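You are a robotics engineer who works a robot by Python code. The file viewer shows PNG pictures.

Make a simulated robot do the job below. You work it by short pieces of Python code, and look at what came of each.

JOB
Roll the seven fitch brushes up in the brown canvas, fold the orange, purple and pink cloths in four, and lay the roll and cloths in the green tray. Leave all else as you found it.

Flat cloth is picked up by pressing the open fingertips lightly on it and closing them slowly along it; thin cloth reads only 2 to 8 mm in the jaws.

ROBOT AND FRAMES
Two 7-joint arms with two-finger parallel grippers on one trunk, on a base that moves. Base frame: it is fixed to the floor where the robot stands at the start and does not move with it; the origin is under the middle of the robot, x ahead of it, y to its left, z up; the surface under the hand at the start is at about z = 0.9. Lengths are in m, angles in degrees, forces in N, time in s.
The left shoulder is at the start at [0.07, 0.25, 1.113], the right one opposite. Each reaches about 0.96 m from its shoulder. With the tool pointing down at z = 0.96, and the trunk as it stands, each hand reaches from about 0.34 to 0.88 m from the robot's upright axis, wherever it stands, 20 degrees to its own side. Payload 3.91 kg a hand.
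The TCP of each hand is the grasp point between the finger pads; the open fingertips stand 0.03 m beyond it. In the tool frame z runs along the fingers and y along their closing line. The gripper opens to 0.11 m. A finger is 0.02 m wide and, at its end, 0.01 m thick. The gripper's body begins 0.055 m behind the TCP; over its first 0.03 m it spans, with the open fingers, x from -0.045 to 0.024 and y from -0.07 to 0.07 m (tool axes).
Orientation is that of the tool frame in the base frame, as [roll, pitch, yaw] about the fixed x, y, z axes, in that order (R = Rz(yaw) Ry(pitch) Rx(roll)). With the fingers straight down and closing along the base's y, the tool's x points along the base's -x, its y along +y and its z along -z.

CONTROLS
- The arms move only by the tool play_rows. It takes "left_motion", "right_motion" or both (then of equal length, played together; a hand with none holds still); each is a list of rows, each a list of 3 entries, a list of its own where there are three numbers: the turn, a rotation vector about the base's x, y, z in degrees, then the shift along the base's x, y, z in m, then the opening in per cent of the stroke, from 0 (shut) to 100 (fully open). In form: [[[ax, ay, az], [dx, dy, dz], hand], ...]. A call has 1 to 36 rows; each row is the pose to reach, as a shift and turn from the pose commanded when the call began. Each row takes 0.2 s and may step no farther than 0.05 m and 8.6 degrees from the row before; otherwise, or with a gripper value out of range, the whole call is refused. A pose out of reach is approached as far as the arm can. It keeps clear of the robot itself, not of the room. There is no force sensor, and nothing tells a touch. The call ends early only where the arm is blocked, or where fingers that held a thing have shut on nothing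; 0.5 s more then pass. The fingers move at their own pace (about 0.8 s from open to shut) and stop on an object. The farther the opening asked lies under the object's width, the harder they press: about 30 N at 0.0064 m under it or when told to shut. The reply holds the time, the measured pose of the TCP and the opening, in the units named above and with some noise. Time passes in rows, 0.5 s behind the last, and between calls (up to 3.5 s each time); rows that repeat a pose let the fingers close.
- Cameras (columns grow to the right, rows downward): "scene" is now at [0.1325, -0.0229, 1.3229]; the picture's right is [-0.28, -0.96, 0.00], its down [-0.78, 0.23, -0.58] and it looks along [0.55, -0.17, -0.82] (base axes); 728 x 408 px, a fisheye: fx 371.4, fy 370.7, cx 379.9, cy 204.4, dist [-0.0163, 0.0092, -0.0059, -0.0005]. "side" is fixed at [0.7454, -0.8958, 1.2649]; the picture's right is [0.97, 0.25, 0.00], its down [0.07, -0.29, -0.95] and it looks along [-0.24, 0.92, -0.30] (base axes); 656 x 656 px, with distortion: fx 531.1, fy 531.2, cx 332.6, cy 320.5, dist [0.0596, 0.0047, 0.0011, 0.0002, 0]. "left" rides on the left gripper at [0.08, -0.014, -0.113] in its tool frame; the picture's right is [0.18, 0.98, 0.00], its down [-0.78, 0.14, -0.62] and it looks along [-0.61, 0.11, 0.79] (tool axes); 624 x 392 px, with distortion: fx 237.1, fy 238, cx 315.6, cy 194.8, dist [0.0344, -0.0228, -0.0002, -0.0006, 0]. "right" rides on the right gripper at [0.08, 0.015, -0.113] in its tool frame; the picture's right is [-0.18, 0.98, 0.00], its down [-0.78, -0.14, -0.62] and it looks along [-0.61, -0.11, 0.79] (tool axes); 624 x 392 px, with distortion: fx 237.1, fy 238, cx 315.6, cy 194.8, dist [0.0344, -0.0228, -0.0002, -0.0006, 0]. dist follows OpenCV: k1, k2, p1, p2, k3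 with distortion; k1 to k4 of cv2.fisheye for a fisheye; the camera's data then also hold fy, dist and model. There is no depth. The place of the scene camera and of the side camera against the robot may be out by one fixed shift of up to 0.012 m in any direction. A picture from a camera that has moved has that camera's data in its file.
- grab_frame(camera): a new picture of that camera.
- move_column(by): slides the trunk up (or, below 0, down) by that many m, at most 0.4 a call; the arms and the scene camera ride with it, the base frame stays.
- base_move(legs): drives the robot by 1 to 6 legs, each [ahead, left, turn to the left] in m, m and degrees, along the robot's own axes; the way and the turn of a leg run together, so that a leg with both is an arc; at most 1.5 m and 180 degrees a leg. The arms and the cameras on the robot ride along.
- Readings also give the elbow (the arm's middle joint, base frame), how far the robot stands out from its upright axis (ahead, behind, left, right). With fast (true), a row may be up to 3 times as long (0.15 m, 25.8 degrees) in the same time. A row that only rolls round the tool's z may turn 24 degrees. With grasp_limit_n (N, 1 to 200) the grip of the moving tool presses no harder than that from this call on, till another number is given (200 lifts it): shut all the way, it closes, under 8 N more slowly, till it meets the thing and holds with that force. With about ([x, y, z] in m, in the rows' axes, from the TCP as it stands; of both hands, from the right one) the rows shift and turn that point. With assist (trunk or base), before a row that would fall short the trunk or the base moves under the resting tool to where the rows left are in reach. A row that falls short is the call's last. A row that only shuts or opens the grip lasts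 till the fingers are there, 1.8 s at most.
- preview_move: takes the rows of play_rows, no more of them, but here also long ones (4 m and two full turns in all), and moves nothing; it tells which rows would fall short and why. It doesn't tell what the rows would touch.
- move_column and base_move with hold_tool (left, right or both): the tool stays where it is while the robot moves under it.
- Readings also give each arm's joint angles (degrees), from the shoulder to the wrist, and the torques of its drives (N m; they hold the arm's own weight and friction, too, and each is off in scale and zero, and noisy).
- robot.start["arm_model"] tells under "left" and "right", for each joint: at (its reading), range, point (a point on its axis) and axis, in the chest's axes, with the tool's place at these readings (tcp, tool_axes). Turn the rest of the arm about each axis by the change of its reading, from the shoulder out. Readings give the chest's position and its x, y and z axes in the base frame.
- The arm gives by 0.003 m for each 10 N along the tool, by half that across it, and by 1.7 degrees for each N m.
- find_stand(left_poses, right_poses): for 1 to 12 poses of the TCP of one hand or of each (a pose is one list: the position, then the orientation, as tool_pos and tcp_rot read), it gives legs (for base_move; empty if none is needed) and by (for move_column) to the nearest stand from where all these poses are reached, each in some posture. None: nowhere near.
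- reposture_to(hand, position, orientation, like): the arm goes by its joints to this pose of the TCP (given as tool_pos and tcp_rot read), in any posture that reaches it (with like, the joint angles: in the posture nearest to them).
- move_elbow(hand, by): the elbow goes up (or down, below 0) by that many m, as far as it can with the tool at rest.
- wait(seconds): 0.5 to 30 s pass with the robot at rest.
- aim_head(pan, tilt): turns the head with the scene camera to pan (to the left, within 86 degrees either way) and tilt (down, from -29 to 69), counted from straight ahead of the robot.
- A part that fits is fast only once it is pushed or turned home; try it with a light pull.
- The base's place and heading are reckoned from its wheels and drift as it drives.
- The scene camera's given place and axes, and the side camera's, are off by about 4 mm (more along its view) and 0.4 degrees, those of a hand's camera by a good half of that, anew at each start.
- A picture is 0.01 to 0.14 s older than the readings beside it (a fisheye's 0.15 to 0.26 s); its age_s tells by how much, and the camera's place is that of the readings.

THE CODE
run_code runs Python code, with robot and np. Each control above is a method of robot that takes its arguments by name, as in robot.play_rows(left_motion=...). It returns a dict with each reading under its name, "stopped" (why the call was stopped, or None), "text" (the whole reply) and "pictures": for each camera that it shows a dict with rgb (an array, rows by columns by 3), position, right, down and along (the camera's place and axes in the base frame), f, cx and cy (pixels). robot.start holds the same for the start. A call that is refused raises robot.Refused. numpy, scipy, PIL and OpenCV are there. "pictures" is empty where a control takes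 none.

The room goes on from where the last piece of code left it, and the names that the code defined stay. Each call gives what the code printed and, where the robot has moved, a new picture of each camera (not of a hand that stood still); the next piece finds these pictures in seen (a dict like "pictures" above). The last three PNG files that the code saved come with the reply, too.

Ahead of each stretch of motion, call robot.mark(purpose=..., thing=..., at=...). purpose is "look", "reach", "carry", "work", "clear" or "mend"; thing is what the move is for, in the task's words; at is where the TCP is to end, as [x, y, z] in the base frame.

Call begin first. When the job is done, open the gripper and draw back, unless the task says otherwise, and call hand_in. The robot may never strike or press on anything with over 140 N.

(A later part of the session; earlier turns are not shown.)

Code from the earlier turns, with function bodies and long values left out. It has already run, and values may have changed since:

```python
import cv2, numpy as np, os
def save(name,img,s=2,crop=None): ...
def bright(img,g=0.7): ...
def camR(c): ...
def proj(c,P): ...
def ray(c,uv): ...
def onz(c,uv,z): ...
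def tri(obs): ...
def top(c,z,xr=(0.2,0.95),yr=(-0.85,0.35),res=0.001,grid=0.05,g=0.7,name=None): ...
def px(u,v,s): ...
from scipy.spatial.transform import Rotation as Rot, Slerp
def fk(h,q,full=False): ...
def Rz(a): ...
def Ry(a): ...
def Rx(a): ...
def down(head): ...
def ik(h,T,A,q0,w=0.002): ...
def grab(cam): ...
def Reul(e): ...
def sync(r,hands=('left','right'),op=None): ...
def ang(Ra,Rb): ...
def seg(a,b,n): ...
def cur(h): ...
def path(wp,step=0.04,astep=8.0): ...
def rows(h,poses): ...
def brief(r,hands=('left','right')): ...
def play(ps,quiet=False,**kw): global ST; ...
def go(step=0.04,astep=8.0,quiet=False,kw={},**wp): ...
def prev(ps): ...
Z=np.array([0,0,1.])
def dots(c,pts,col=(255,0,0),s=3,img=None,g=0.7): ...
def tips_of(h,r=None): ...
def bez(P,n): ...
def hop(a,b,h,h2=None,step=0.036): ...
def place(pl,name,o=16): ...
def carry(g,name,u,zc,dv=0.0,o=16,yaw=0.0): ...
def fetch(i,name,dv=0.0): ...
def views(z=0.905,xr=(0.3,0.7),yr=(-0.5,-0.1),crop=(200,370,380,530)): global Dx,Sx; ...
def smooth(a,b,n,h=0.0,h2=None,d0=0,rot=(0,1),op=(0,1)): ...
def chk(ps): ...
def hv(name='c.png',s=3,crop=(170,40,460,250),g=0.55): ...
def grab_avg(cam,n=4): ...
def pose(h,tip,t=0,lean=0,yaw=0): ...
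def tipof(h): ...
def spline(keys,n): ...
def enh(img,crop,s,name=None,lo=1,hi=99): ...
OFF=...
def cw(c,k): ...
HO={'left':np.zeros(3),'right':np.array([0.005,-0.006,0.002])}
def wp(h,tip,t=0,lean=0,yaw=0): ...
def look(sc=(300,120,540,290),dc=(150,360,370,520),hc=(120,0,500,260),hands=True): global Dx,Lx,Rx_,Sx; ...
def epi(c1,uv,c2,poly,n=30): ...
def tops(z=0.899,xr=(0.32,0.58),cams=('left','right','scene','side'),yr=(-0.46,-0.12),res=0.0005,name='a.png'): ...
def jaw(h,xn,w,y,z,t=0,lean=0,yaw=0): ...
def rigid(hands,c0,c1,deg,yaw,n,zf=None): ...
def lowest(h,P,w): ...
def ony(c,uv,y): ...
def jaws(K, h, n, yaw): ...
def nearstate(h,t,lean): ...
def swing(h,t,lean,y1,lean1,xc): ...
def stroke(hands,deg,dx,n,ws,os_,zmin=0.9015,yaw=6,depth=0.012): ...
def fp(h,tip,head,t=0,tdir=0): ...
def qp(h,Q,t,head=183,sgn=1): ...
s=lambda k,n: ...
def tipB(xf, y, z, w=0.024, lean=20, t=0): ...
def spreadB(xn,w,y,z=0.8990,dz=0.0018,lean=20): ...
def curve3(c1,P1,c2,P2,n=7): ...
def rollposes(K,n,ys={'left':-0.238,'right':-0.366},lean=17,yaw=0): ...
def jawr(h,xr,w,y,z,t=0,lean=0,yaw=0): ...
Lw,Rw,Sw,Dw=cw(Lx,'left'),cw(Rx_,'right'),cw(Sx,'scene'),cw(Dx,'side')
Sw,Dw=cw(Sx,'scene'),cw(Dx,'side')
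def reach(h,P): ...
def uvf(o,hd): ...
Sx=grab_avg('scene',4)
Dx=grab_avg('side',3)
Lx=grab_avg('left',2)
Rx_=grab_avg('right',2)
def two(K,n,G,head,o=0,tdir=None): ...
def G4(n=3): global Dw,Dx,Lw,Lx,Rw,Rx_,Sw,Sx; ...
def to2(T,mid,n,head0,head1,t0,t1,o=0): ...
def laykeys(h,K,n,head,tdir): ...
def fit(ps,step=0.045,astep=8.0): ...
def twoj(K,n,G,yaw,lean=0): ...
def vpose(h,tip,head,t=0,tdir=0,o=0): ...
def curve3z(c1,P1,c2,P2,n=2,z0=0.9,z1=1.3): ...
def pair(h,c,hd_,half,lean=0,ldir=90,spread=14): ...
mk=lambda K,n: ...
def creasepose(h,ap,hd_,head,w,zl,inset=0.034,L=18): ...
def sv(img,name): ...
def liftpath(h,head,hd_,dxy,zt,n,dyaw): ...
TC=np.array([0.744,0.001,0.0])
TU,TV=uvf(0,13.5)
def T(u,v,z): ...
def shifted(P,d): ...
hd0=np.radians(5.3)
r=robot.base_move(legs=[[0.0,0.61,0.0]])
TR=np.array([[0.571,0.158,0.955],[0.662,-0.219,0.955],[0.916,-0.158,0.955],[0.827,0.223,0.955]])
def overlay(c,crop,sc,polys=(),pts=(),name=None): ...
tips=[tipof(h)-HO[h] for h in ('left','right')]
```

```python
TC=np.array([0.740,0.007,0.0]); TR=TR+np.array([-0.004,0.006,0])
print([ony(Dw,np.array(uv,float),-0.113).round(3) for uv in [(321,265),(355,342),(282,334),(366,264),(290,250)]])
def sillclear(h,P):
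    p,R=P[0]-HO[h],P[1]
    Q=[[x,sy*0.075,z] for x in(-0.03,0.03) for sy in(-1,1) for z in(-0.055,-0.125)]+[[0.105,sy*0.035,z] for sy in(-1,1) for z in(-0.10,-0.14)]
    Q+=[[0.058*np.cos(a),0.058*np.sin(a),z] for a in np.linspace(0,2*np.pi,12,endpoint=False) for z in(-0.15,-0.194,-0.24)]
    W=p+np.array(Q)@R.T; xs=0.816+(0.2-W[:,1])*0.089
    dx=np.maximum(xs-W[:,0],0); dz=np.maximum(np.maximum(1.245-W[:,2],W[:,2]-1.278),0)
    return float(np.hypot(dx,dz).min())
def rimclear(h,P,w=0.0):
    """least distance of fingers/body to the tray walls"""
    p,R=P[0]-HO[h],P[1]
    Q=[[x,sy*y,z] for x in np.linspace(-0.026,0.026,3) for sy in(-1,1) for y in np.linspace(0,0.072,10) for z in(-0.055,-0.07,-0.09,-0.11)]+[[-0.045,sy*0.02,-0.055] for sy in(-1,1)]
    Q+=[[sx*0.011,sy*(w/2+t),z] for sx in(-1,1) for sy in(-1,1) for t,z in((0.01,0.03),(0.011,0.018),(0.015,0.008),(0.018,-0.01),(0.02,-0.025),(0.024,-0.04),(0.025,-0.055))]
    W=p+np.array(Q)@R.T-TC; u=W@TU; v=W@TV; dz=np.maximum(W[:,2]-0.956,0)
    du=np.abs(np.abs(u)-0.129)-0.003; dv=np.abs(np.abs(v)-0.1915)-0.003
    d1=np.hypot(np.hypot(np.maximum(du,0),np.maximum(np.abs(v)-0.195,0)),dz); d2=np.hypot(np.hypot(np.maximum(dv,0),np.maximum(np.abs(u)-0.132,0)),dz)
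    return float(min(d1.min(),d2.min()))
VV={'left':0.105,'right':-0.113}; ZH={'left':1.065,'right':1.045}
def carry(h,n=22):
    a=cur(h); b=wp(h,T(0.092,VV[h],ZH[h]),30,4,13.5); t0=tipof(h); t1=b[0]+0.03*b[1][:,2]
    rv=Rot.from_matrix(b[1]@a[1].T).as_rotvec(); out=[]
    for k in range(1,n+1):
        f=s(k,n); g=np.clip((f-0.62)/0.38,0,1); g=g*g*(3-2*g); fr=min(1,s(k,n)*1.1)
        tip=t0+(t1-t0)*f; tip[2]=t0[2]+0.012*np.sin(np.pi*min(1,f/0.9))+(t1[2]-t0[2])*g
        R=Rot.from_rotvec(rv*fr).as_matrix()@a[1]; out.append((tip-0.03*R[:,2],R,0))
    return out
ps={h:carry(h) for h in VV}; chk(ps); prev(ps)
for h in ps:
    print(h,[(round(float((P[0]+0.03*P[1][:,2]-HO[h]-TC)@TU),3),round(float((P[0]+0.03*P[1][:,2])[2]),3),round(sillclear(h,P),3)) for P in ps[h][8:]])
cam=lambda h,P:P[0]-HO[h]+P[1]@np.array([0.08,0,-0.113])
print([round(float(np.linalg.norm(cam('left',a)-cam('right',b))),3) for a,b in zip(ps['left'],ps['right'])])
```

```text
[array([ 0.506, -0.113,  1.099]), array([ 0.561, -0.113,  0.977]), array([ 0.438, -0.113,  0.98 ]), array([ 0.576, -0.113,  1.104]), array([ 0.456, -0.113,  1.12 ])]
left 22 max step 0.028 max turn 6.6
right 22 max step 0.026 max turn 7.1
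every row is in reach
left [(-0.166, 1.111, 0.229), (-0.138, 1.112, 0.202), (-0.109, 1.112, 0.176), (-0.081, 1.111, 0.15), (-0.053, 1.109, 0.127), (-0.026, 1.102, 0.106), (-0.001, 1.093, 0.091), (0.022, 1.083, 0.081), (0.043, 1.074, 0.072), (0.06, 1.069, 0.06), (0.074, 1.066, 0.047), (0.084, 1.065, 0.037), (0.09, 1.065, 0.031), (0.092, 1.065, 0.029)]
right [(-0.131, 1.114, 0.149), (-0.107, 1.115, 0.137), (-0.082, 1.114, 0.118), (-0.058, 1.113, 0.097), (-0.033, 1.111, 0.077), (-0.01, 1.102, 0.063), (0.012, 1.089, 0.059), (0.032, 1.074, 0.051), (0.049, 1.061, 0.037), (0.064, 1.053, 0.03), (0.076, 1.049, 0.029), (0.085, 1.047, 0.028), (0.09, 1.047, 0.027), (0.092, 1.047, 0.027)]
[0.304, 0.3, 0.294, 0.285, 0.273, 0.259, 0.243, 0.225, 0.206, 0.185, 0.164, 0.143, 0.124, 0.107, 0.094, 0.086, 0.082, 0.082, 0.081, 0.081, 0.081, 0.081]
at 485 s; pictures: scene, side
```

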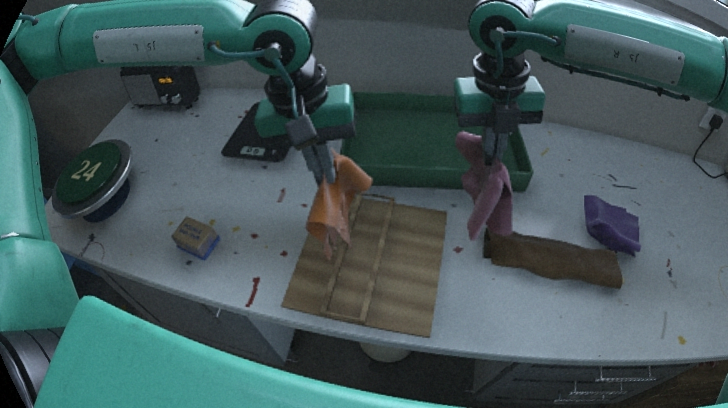

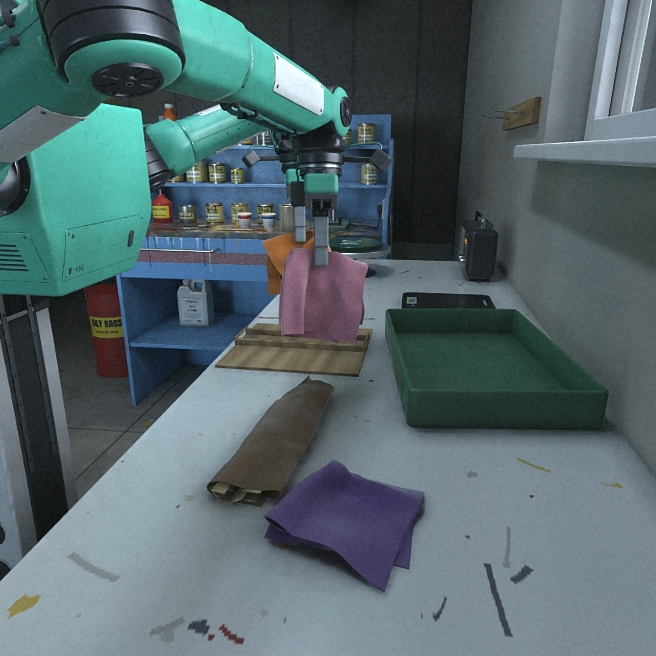

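```python
VV={'left':0.100,'right':-0.108}; ZH={'left':1.068,'right':1.045}; LN=5.5
def carry(h,n=22):
    a=cur(h); b=wp(h,T(0.087,VV[h],ZH[h]),30,LN,13.5); t0=tipof(h); t1=b[0]+0.03*b[1][:,2]
    rv=Rot.from_matrix(b[1]@a[1].T).as_rotvec(); out=[]
    for k in range(1,n+1):
        f=s(k,n); g=np.clip((f-0.68)/0.32,0,1); g=g*g*(3-2*g); fr=min(1,s(k,n)*1.1)
        tip=t0+(t1-t0)*f; tip[2]=t0[2]+0.012*np.sin(np.pi*min(1,f/0.9))+(t1[2]-t0[2])*g
        R=Rot.from_rotvec(rv*fr).as_matrix()@a[1]; out.append((tip-0.03*R[:,2],R,0))
    return out
ps={h:carry(h) for h in VV}; chk(ps); pr=prev(ps)
print([round(min(sillclear(h,P) for P in ps[h]),3) for h in ps], np.linalg.norm(cam('left',ps['left'][-1])-cam('right',ps['right'][-1])))
if 'every row' in pr['text']:
    robot.mark(purpose='carry',thing='folded orange and pink cloths into the green tray',at=[float(x) for x in ps['left'][-1][0]])
    r=play(ps)
    G4(3)
    sv(np.vstack([enh(Lx['rgb'],(0,0,624,300),1.7),enh(Rx_['rgb'],(0,0,624,300),1.7)]),'hands.png'); enh(Sx['rgb'],(300,20,580,210),4,'a.png'); enh(Dx['rgb'],(340,100,650,440),3,'b.png')
```

```text
left 22 max step 0.028 max turn 6.5
right 22 max step 0.025 max turn 7.1
every row is in reach
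[0.033, 0.027] 0.07954616935832666
left [0.7859 0.1234 1.0944] [-150.0, -4.6, -79.4] open 0.0034 err [-0.0002 -0.0005  0.0005] aerr 0.2 q [105.1, 18.7, -117.2, 63.8, -88.6, 53.7, -35.6] tq [30.15, 0.29, 6.34, -3.15, -0.28, -0.39, -0.07]
right [ 0.8403 -0.0908  1.0728] [149.9, -4.8, 106.3] open 0.0031 err [-0.0007 -0.0008 -0.0001] aerr 0.1 q [93.6, 11.6, -99.6, 48.7, -92.4, 56.6, -59.1] tq [28.76, -0.17, 8.14, -1.07, 0.1, -0.58, -0.04]
at 491 s; pictures: scene, right, left, side, hands.png, a.png, b.png
```

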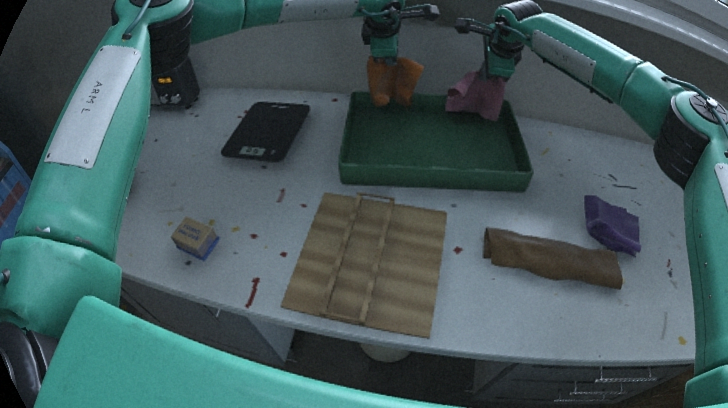

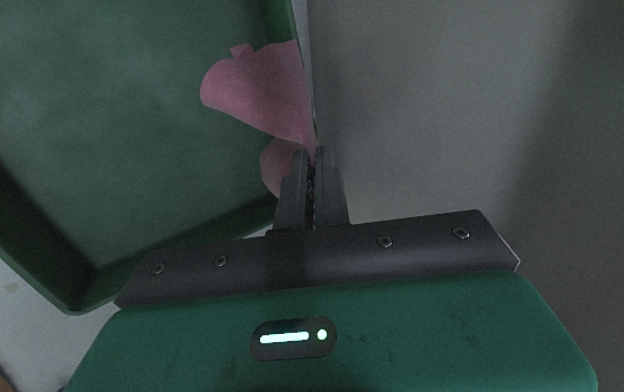

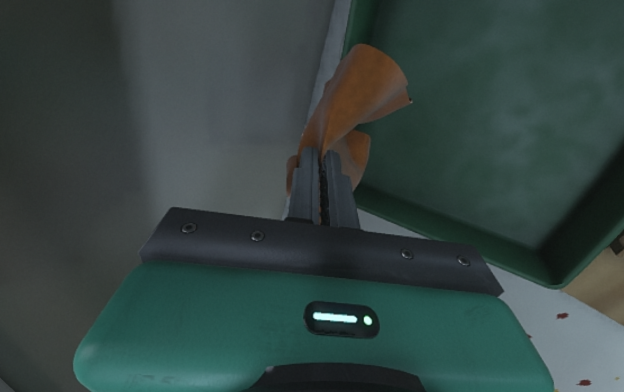

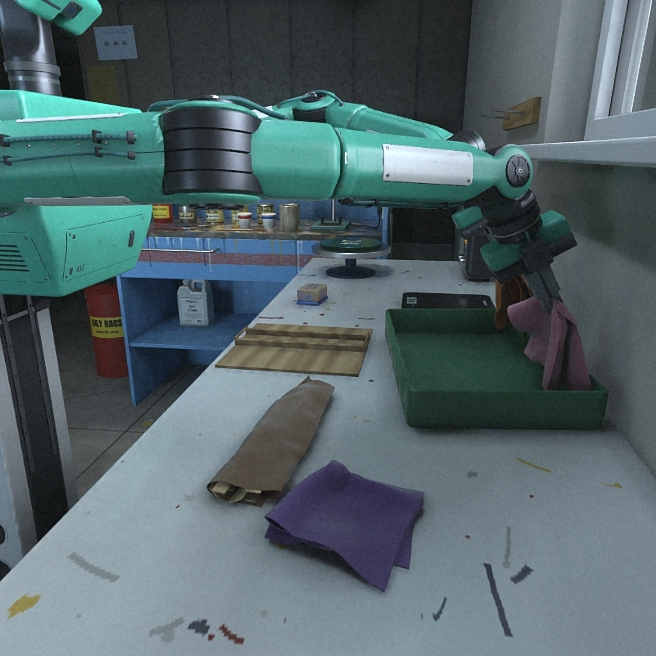

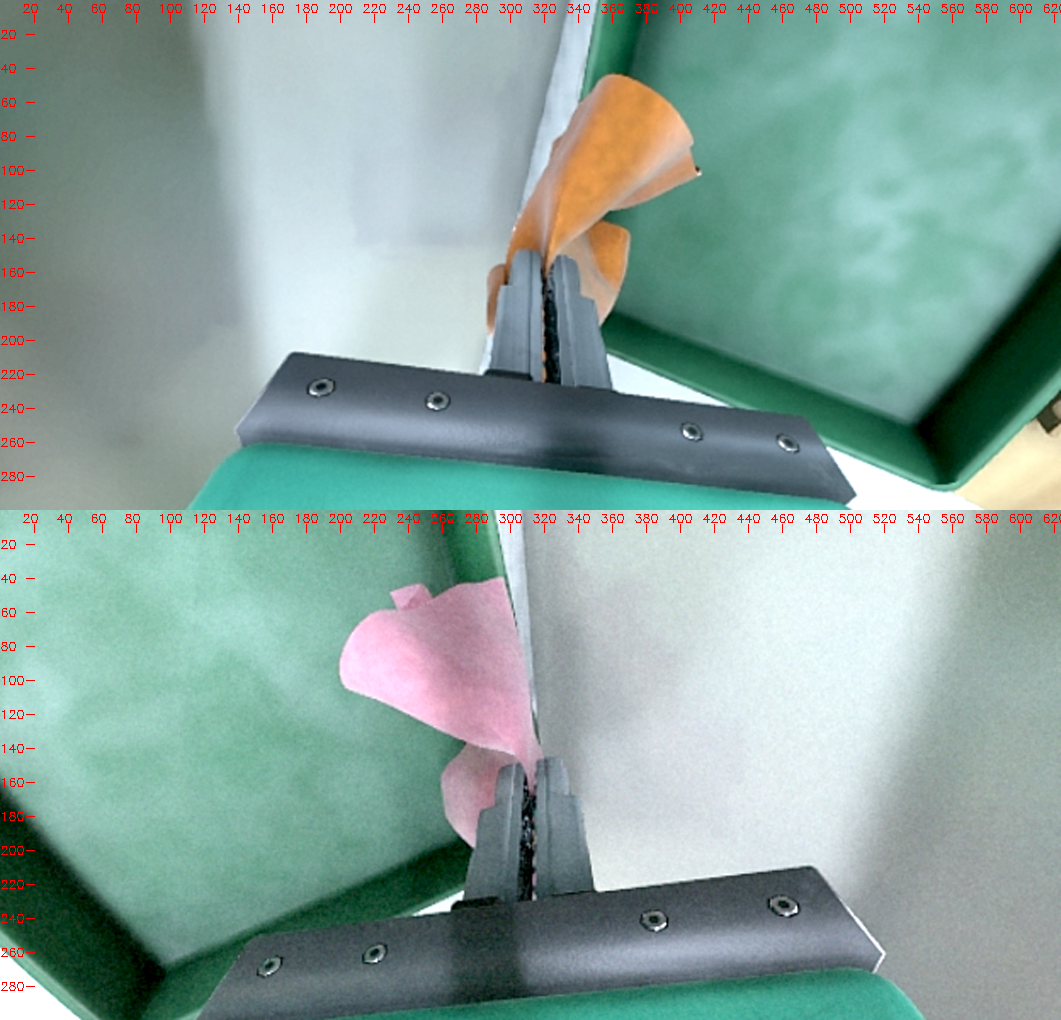

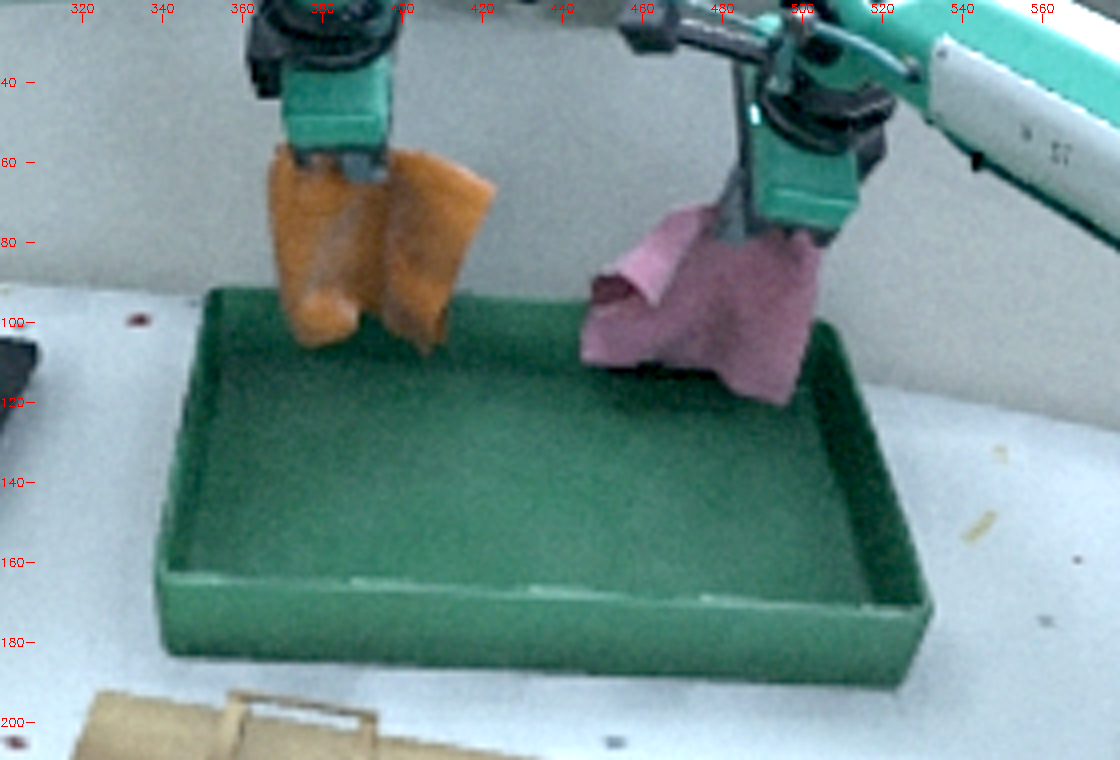

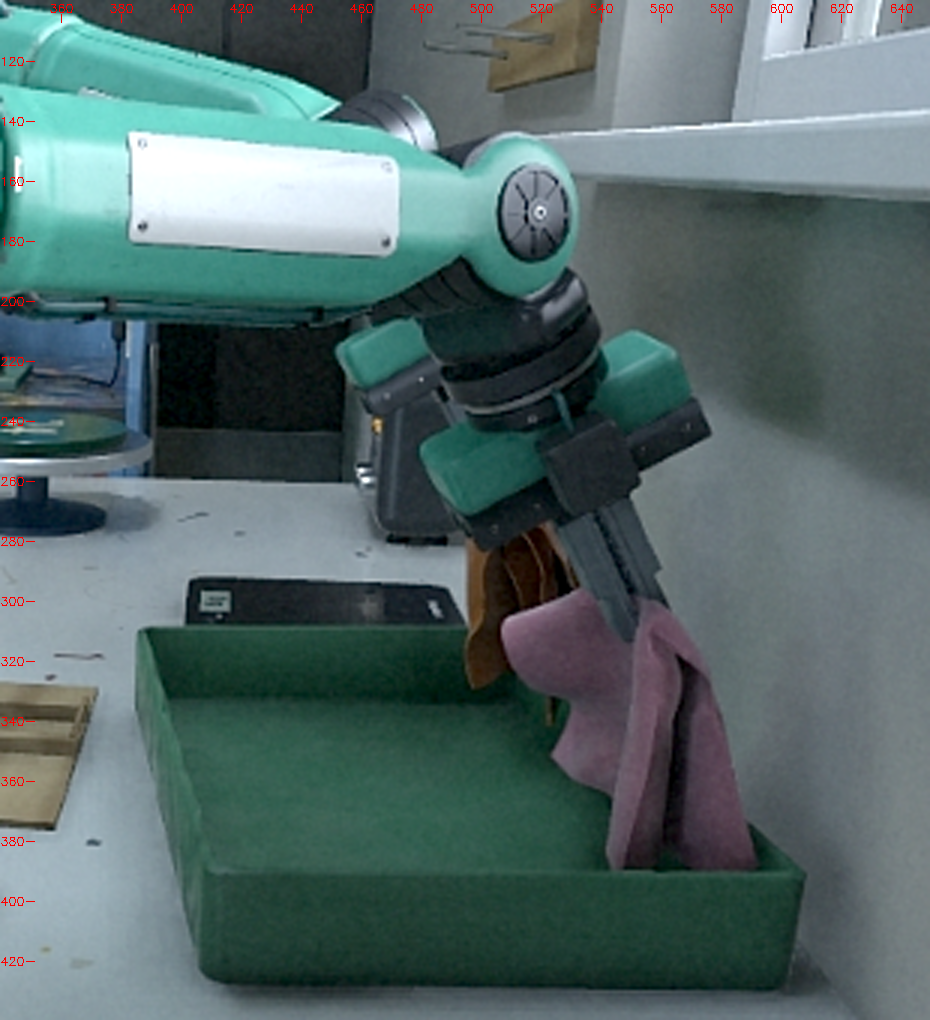

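```python
def traykeys(h,K,n,v=None):
    # rows: u,v,z,tilt,lean,open
    return [wp(h,T(k[0],k[1],k[2]),k[3],k[4],13.5)+(max(0,k[5]),) for k in spline(K,n)]
KL=[(0.087,0.100,1.068,30,5.5,0),(0.082,0.101,1.040,32,5,0),(0.054,0.103,1.004,34,4.5,0),(0.021,0.104,0.969,32,4.5,0),(-0.010,0.104,0.937,26,4.5,0),(-0.028,0.104,0.918,20,4.5,0)]
KR=[(0.087,-0.108,1.045,30,5.5,0),(0.084,-0.109,1.024,32,5,0),(0.060,-0.111,0.994,34,4.5,0),(0.032,-0.112,0.964,33,4.5,0),(0.005,-0.112,0.935,29,4.5,0),(-0.010,-0.112,0.918,24,4.5,0)]
ps={'left':traykeys('left',KL,18),'right':traykeys('right',KR,18)}
chk(ps); pr=prev(ps)
print([(round(min(sillclear(h,P) for P in ps[h]),3),round(min(rimclear(h,P) for P in ps[h]),3)) for h in ps], min(np.linalg.norm(cam('left',a)-cam('right',b)) for a,b in zip(ps['left'],ps['right'])))
if 'every row' in pr['text'] and min(rimclear(h,P) for h in ps for P in ps[h])>0.008:
    robot.mark(purpose='carry',thing='folded orange and pink cloths onto the tray floor',at=[float(x) for x in ps['left'][-1][0]])
    r=play(ps)
    G4(3)
    sv(np.vstack([enh(Lx['rgb'],(0,0,624,300),1.7),enh(Rx_['rgb'],(0,0,624,300),1.7)]),'hands.png'); enh(Sx['rgb'],(300,20,580,210),4,'a.png'); enh(Dx['rgb'],(340,200,650,440),3.5,'b.png')
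```

```text
left 18 max step 0.014 max turn 1.9
right 18 max step 0.012 max turn 1.5
every row is in reach
[(0.036, 0.015), (0.033, 0.019)] 0.07703521530258042
left [0.6773 0.1009 0.9464] [-160.1, -4.0, -78.2] open 0.0034 err [-0.0007 -0.0006  0.0003] aerr 0.3 q [99.6, 22.3, -123.9, 81.4, -95.1, 49.7, -19.3] tq [27.37, -0.91, 6.58, -1.67, -0.25, -0.21, 0.07]
right [ 0.7495 -0.1158  0.9491] [156.0, -3.9, 105.2] open 0.0031 err [-0.0006 -0.0004  0.0018] aerr 0.3 q [89.3, 20.2, -108.0, 70.0, -100.0, 52.3, -42.2] tq [23.98, -0.61, 7.99, -0.41, 0.23, -0.25, 0.0]
at 495 s; pictures: scene, right, left, side, hands.png, a.png, b.png
```

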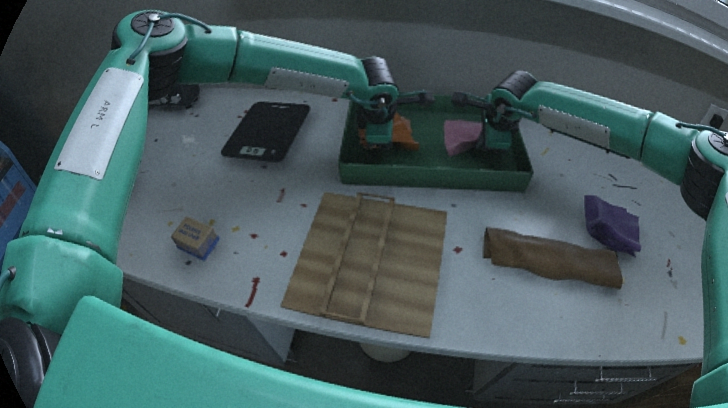

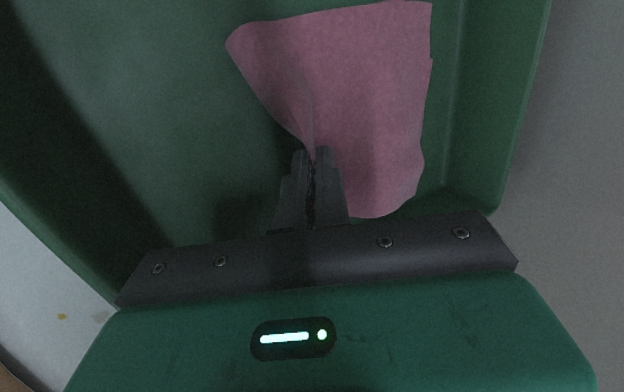

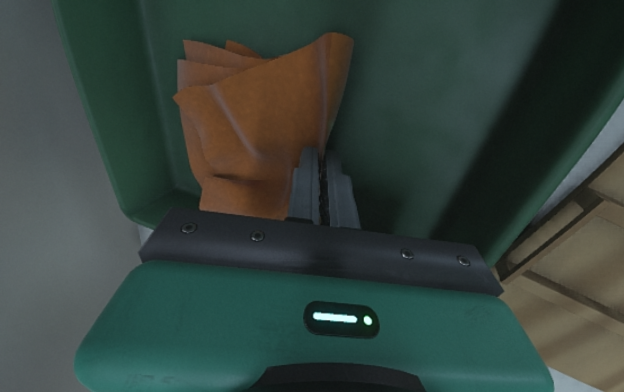

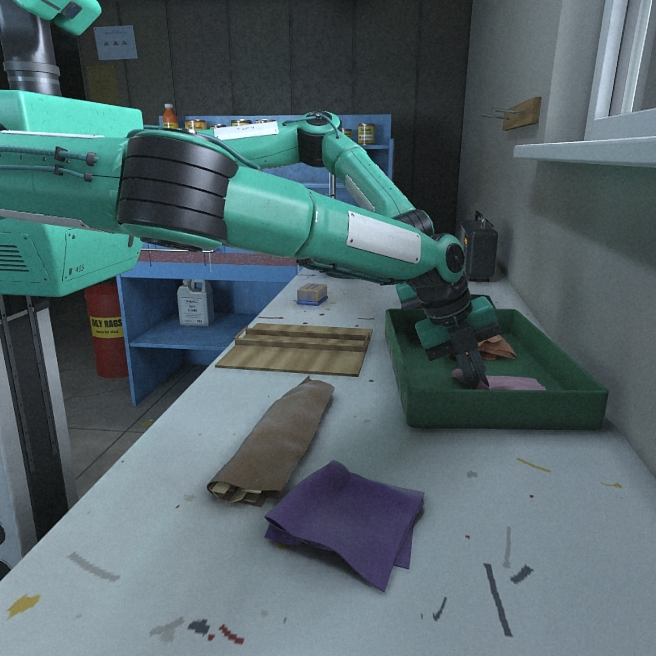

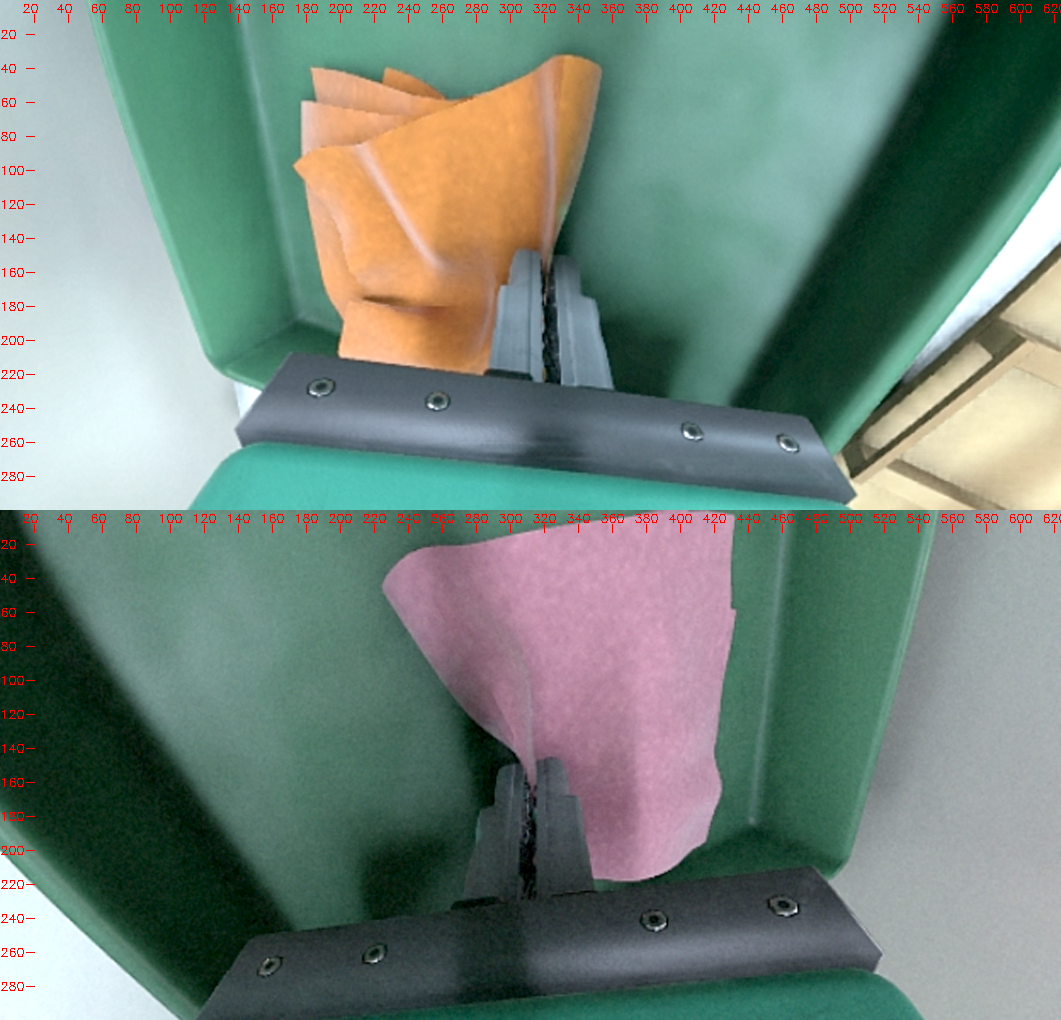

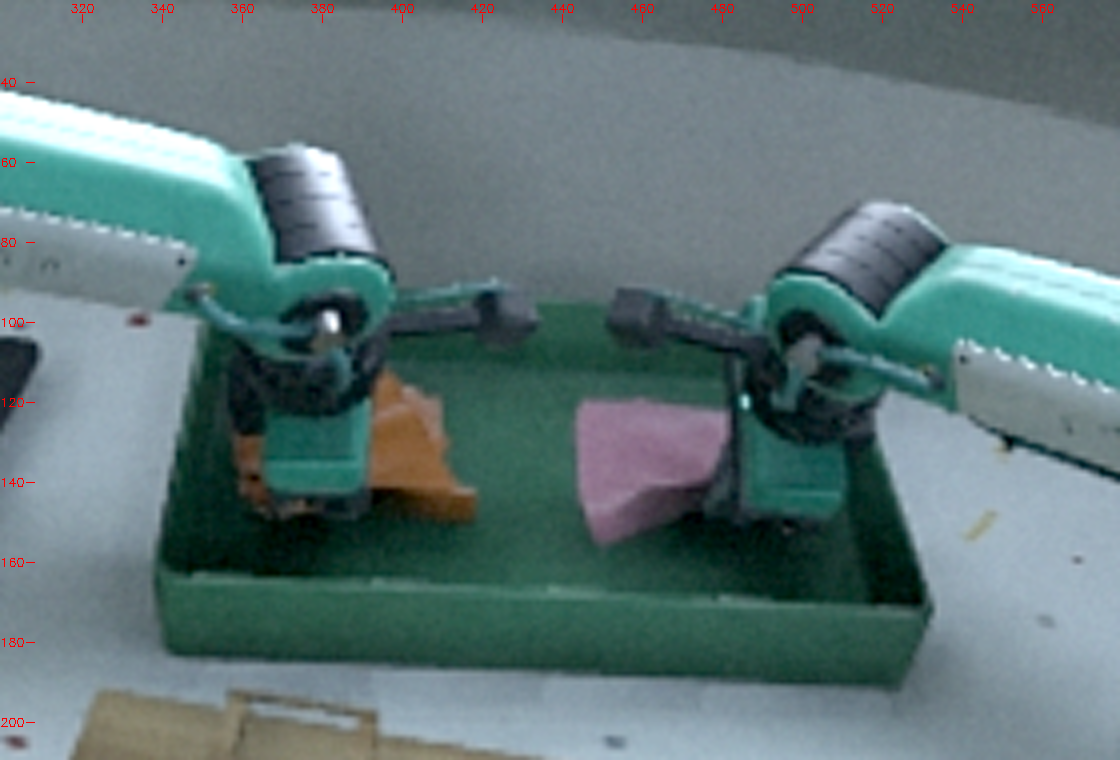

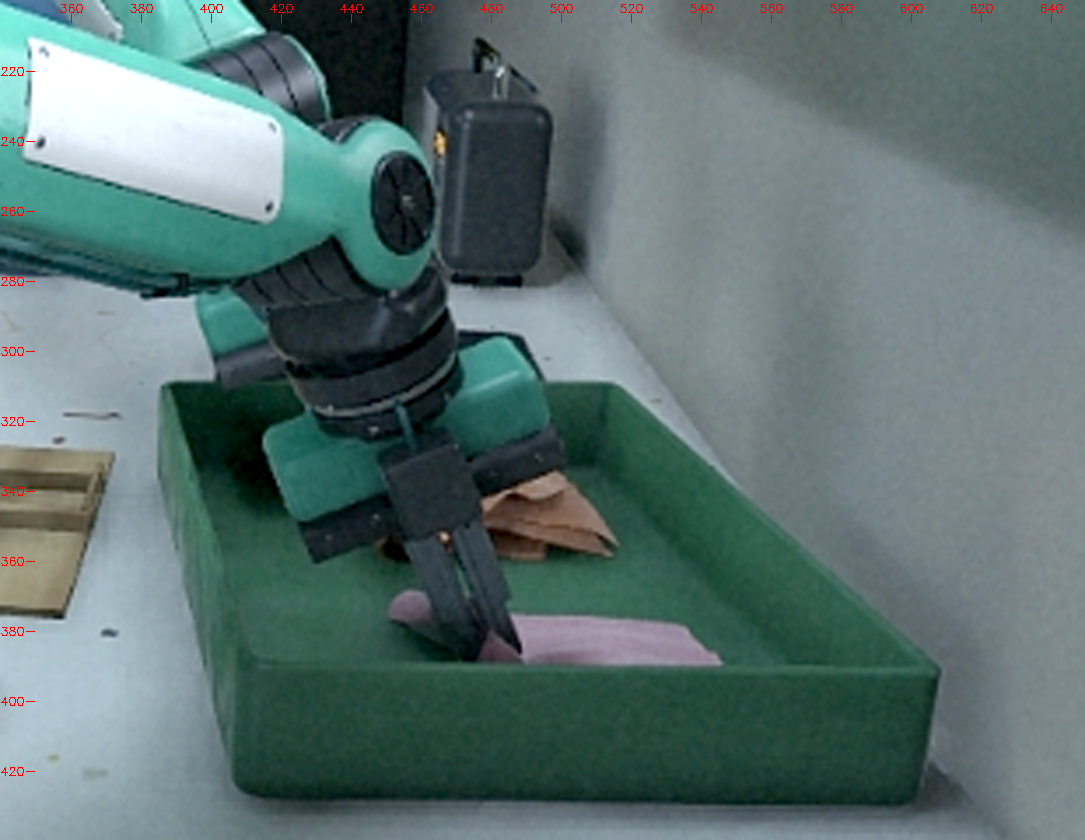

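```python
G4(6)
enh(Lx['rgb'],(150,10,380,230),4.5,'a.png'); enh(Dx['rgb'],(440,315,530,375),12,'b.png'); enh(Sx['rgb'],(345,100,435,160),12,'c.png')
def uvz(P): P=np.array(P)-TC; return np.array([P@TU,P@TV,P[2]]).round(3)
for a,b in [((183,40),(516,357)),((178,59),(512,353)),((173,98),(499,335)),((226,40),(495,358))]:
    p,e=tri([(Lw,np.array(a,float)),(Dw,np.array(b,float))]); print(a,b,uvz(p),e)
```

```text
(183, 40) (516, 357) [0.096 0.055 0.899] [0.0054, 0.0054]
(178, 59) (512, 353) [0.094 0.067 0.904] [0.0027, 0.0027]
(173, 98) (499, 335) [0.073 0.086 0.934] [0.0024, 0.0024]
(226, 40) (495, 358) [0.056 0.048 0.901] [0.0041, 0.0041]
at 495 s; pictures: a.png, b.png, c.png
```

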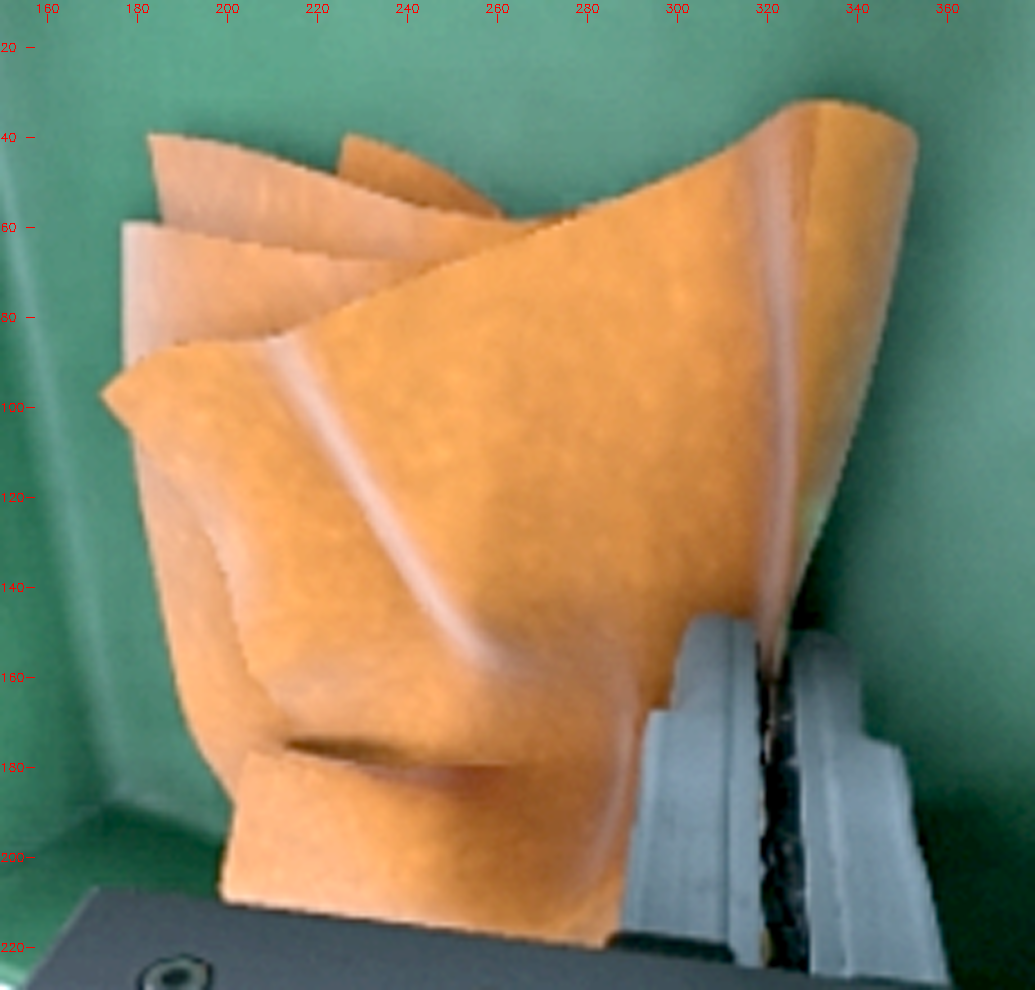

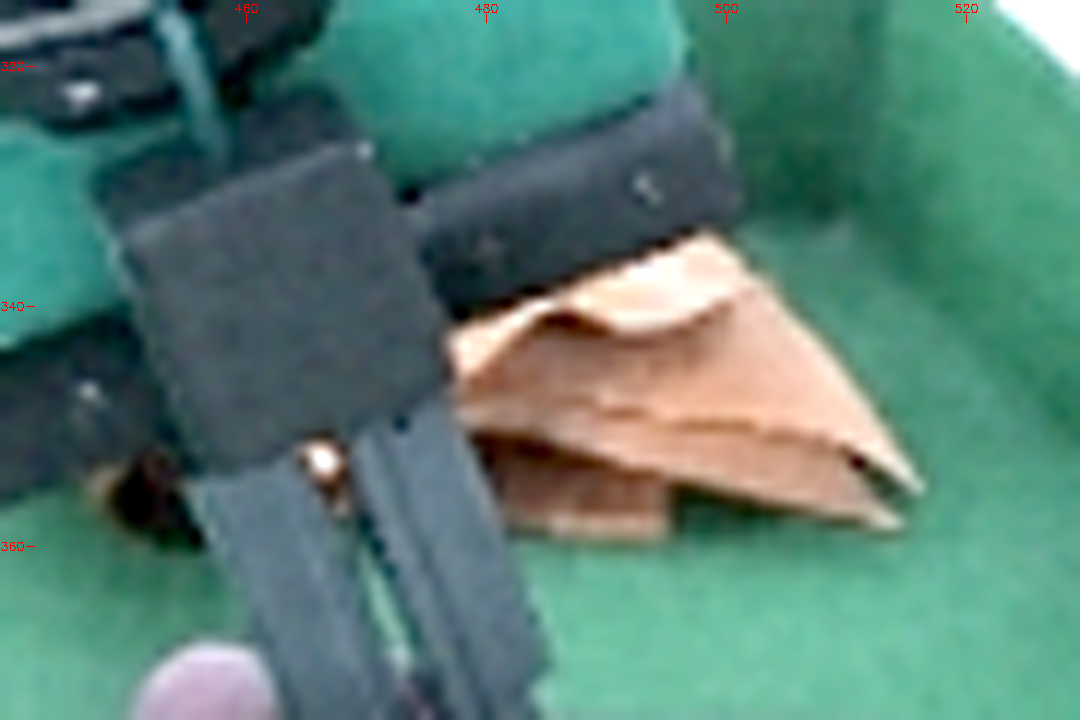

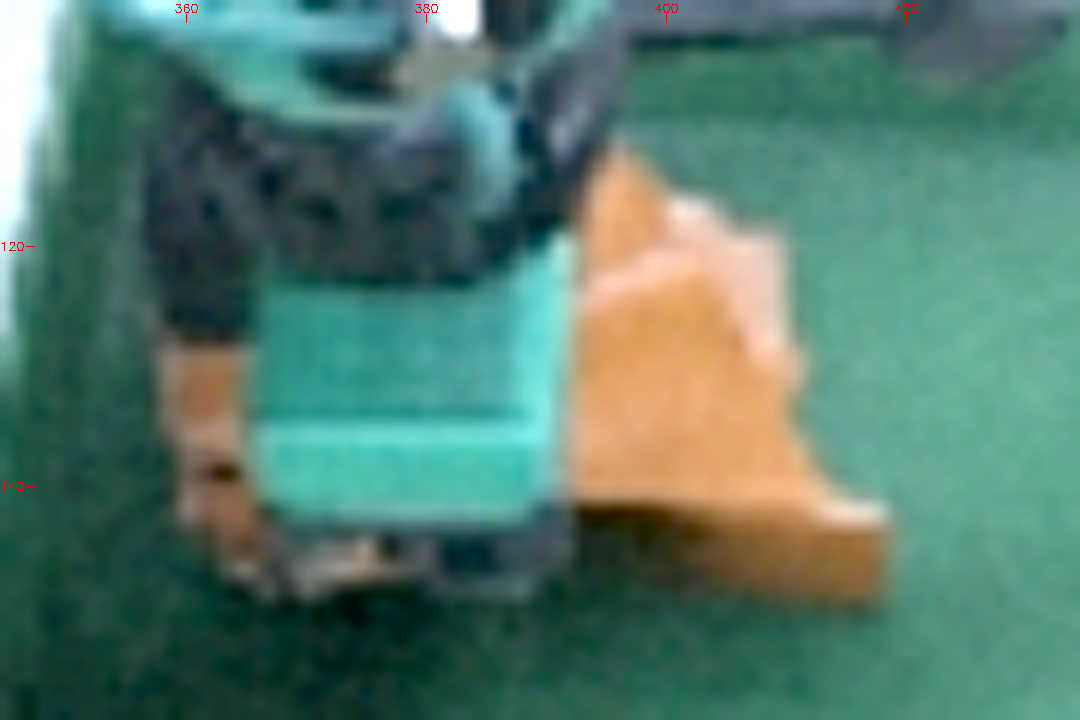

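```python
KL=[(-0.028,0.104,0.918,20,4.5,0),(-0.036,0.104,0.919,18,4.5,24),(-0.049,0.104,0.926,14,4.5,42),(-0.054,0.104,0.958,11,4.5,42),(-0.035,0.106,1.02,10,4.5,42)]
KR=[(-0.010,-0.112,0.918,24,4.5,0),(-0.018,-0.112,0.919,22,4.5,24),(-0.031,-0.112,0.926,18,4.5,42),(-0.037,-0.112,0.958,14,4.5,42),(-0.035,-0.125,1.02,10,4.5,46)]
ps={'left':traykeys('left',KL,12),'right':traykeys('right',KR,12)}
chk(ps); pr=prev(ps)
print([(round(min(rimclear(h,P,P[2]*0.0011) for P in ps[h]),3),min(lowest(h,P,P[2]*0.0011)[0] for P in ps[h])) for h in ps])
if 'every row' in pr['text'] and min(rimclear(h,P,P[2]*0.0011) for h in ps for P in ps[h])>0.008:
    robot.mark(purpose='clear',thing='folded orange and pink cloths',at=[float(x) for x in ps['left'][-1][0]])
    r=play(ps)
    G4(4)
    sv(np.vstack([enh(Lx['rgb'],(0,0,624,300),1.7),enh(Rx_['rgb'],(0,0,624,300),1.7)]),'hands.png'); enh(Sx['rgb'],(330,70,540,200),5.5,'a.png'); enh(Dx['rgb'],(380,290,620,420),5,'b.png')
```

```text
left 12 max step 0.026 max turn 1.5
right 12 max step 0.025 max turn 1.4
every row is in reach
[(0.016, 0.9111), (0.016, 0.9096)]
left [0.6754 0.1025 1.0491] [-170.2, -4.6, -77.5] open 0.0458 err [-0.0002 -0.0005 -0.0004] aerr 0.4 q [105.4, 23.8, -116.6, 77.4, -77.2, 64.5, -33.1] tq [28.36, -0.03, 7.56, -2.22, -0.18, -0.2, 0.0]
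right [ 0.735  -0.1332  1.0514] [169.9, -4.5, 104.2] open 0.0492 err [-0.0006 -0.001  -0.0001] aerr 0.1 q [96.1, 20.5, -101.9, 66.3, -83.5, 72.4, -52.8] tq [26.52, 0.26, 8.68, -0.99, -0.02, -0.32, 0.0]
at 499 s; pictures: scene, right, left, side, hands.png, a.png, b.png
```

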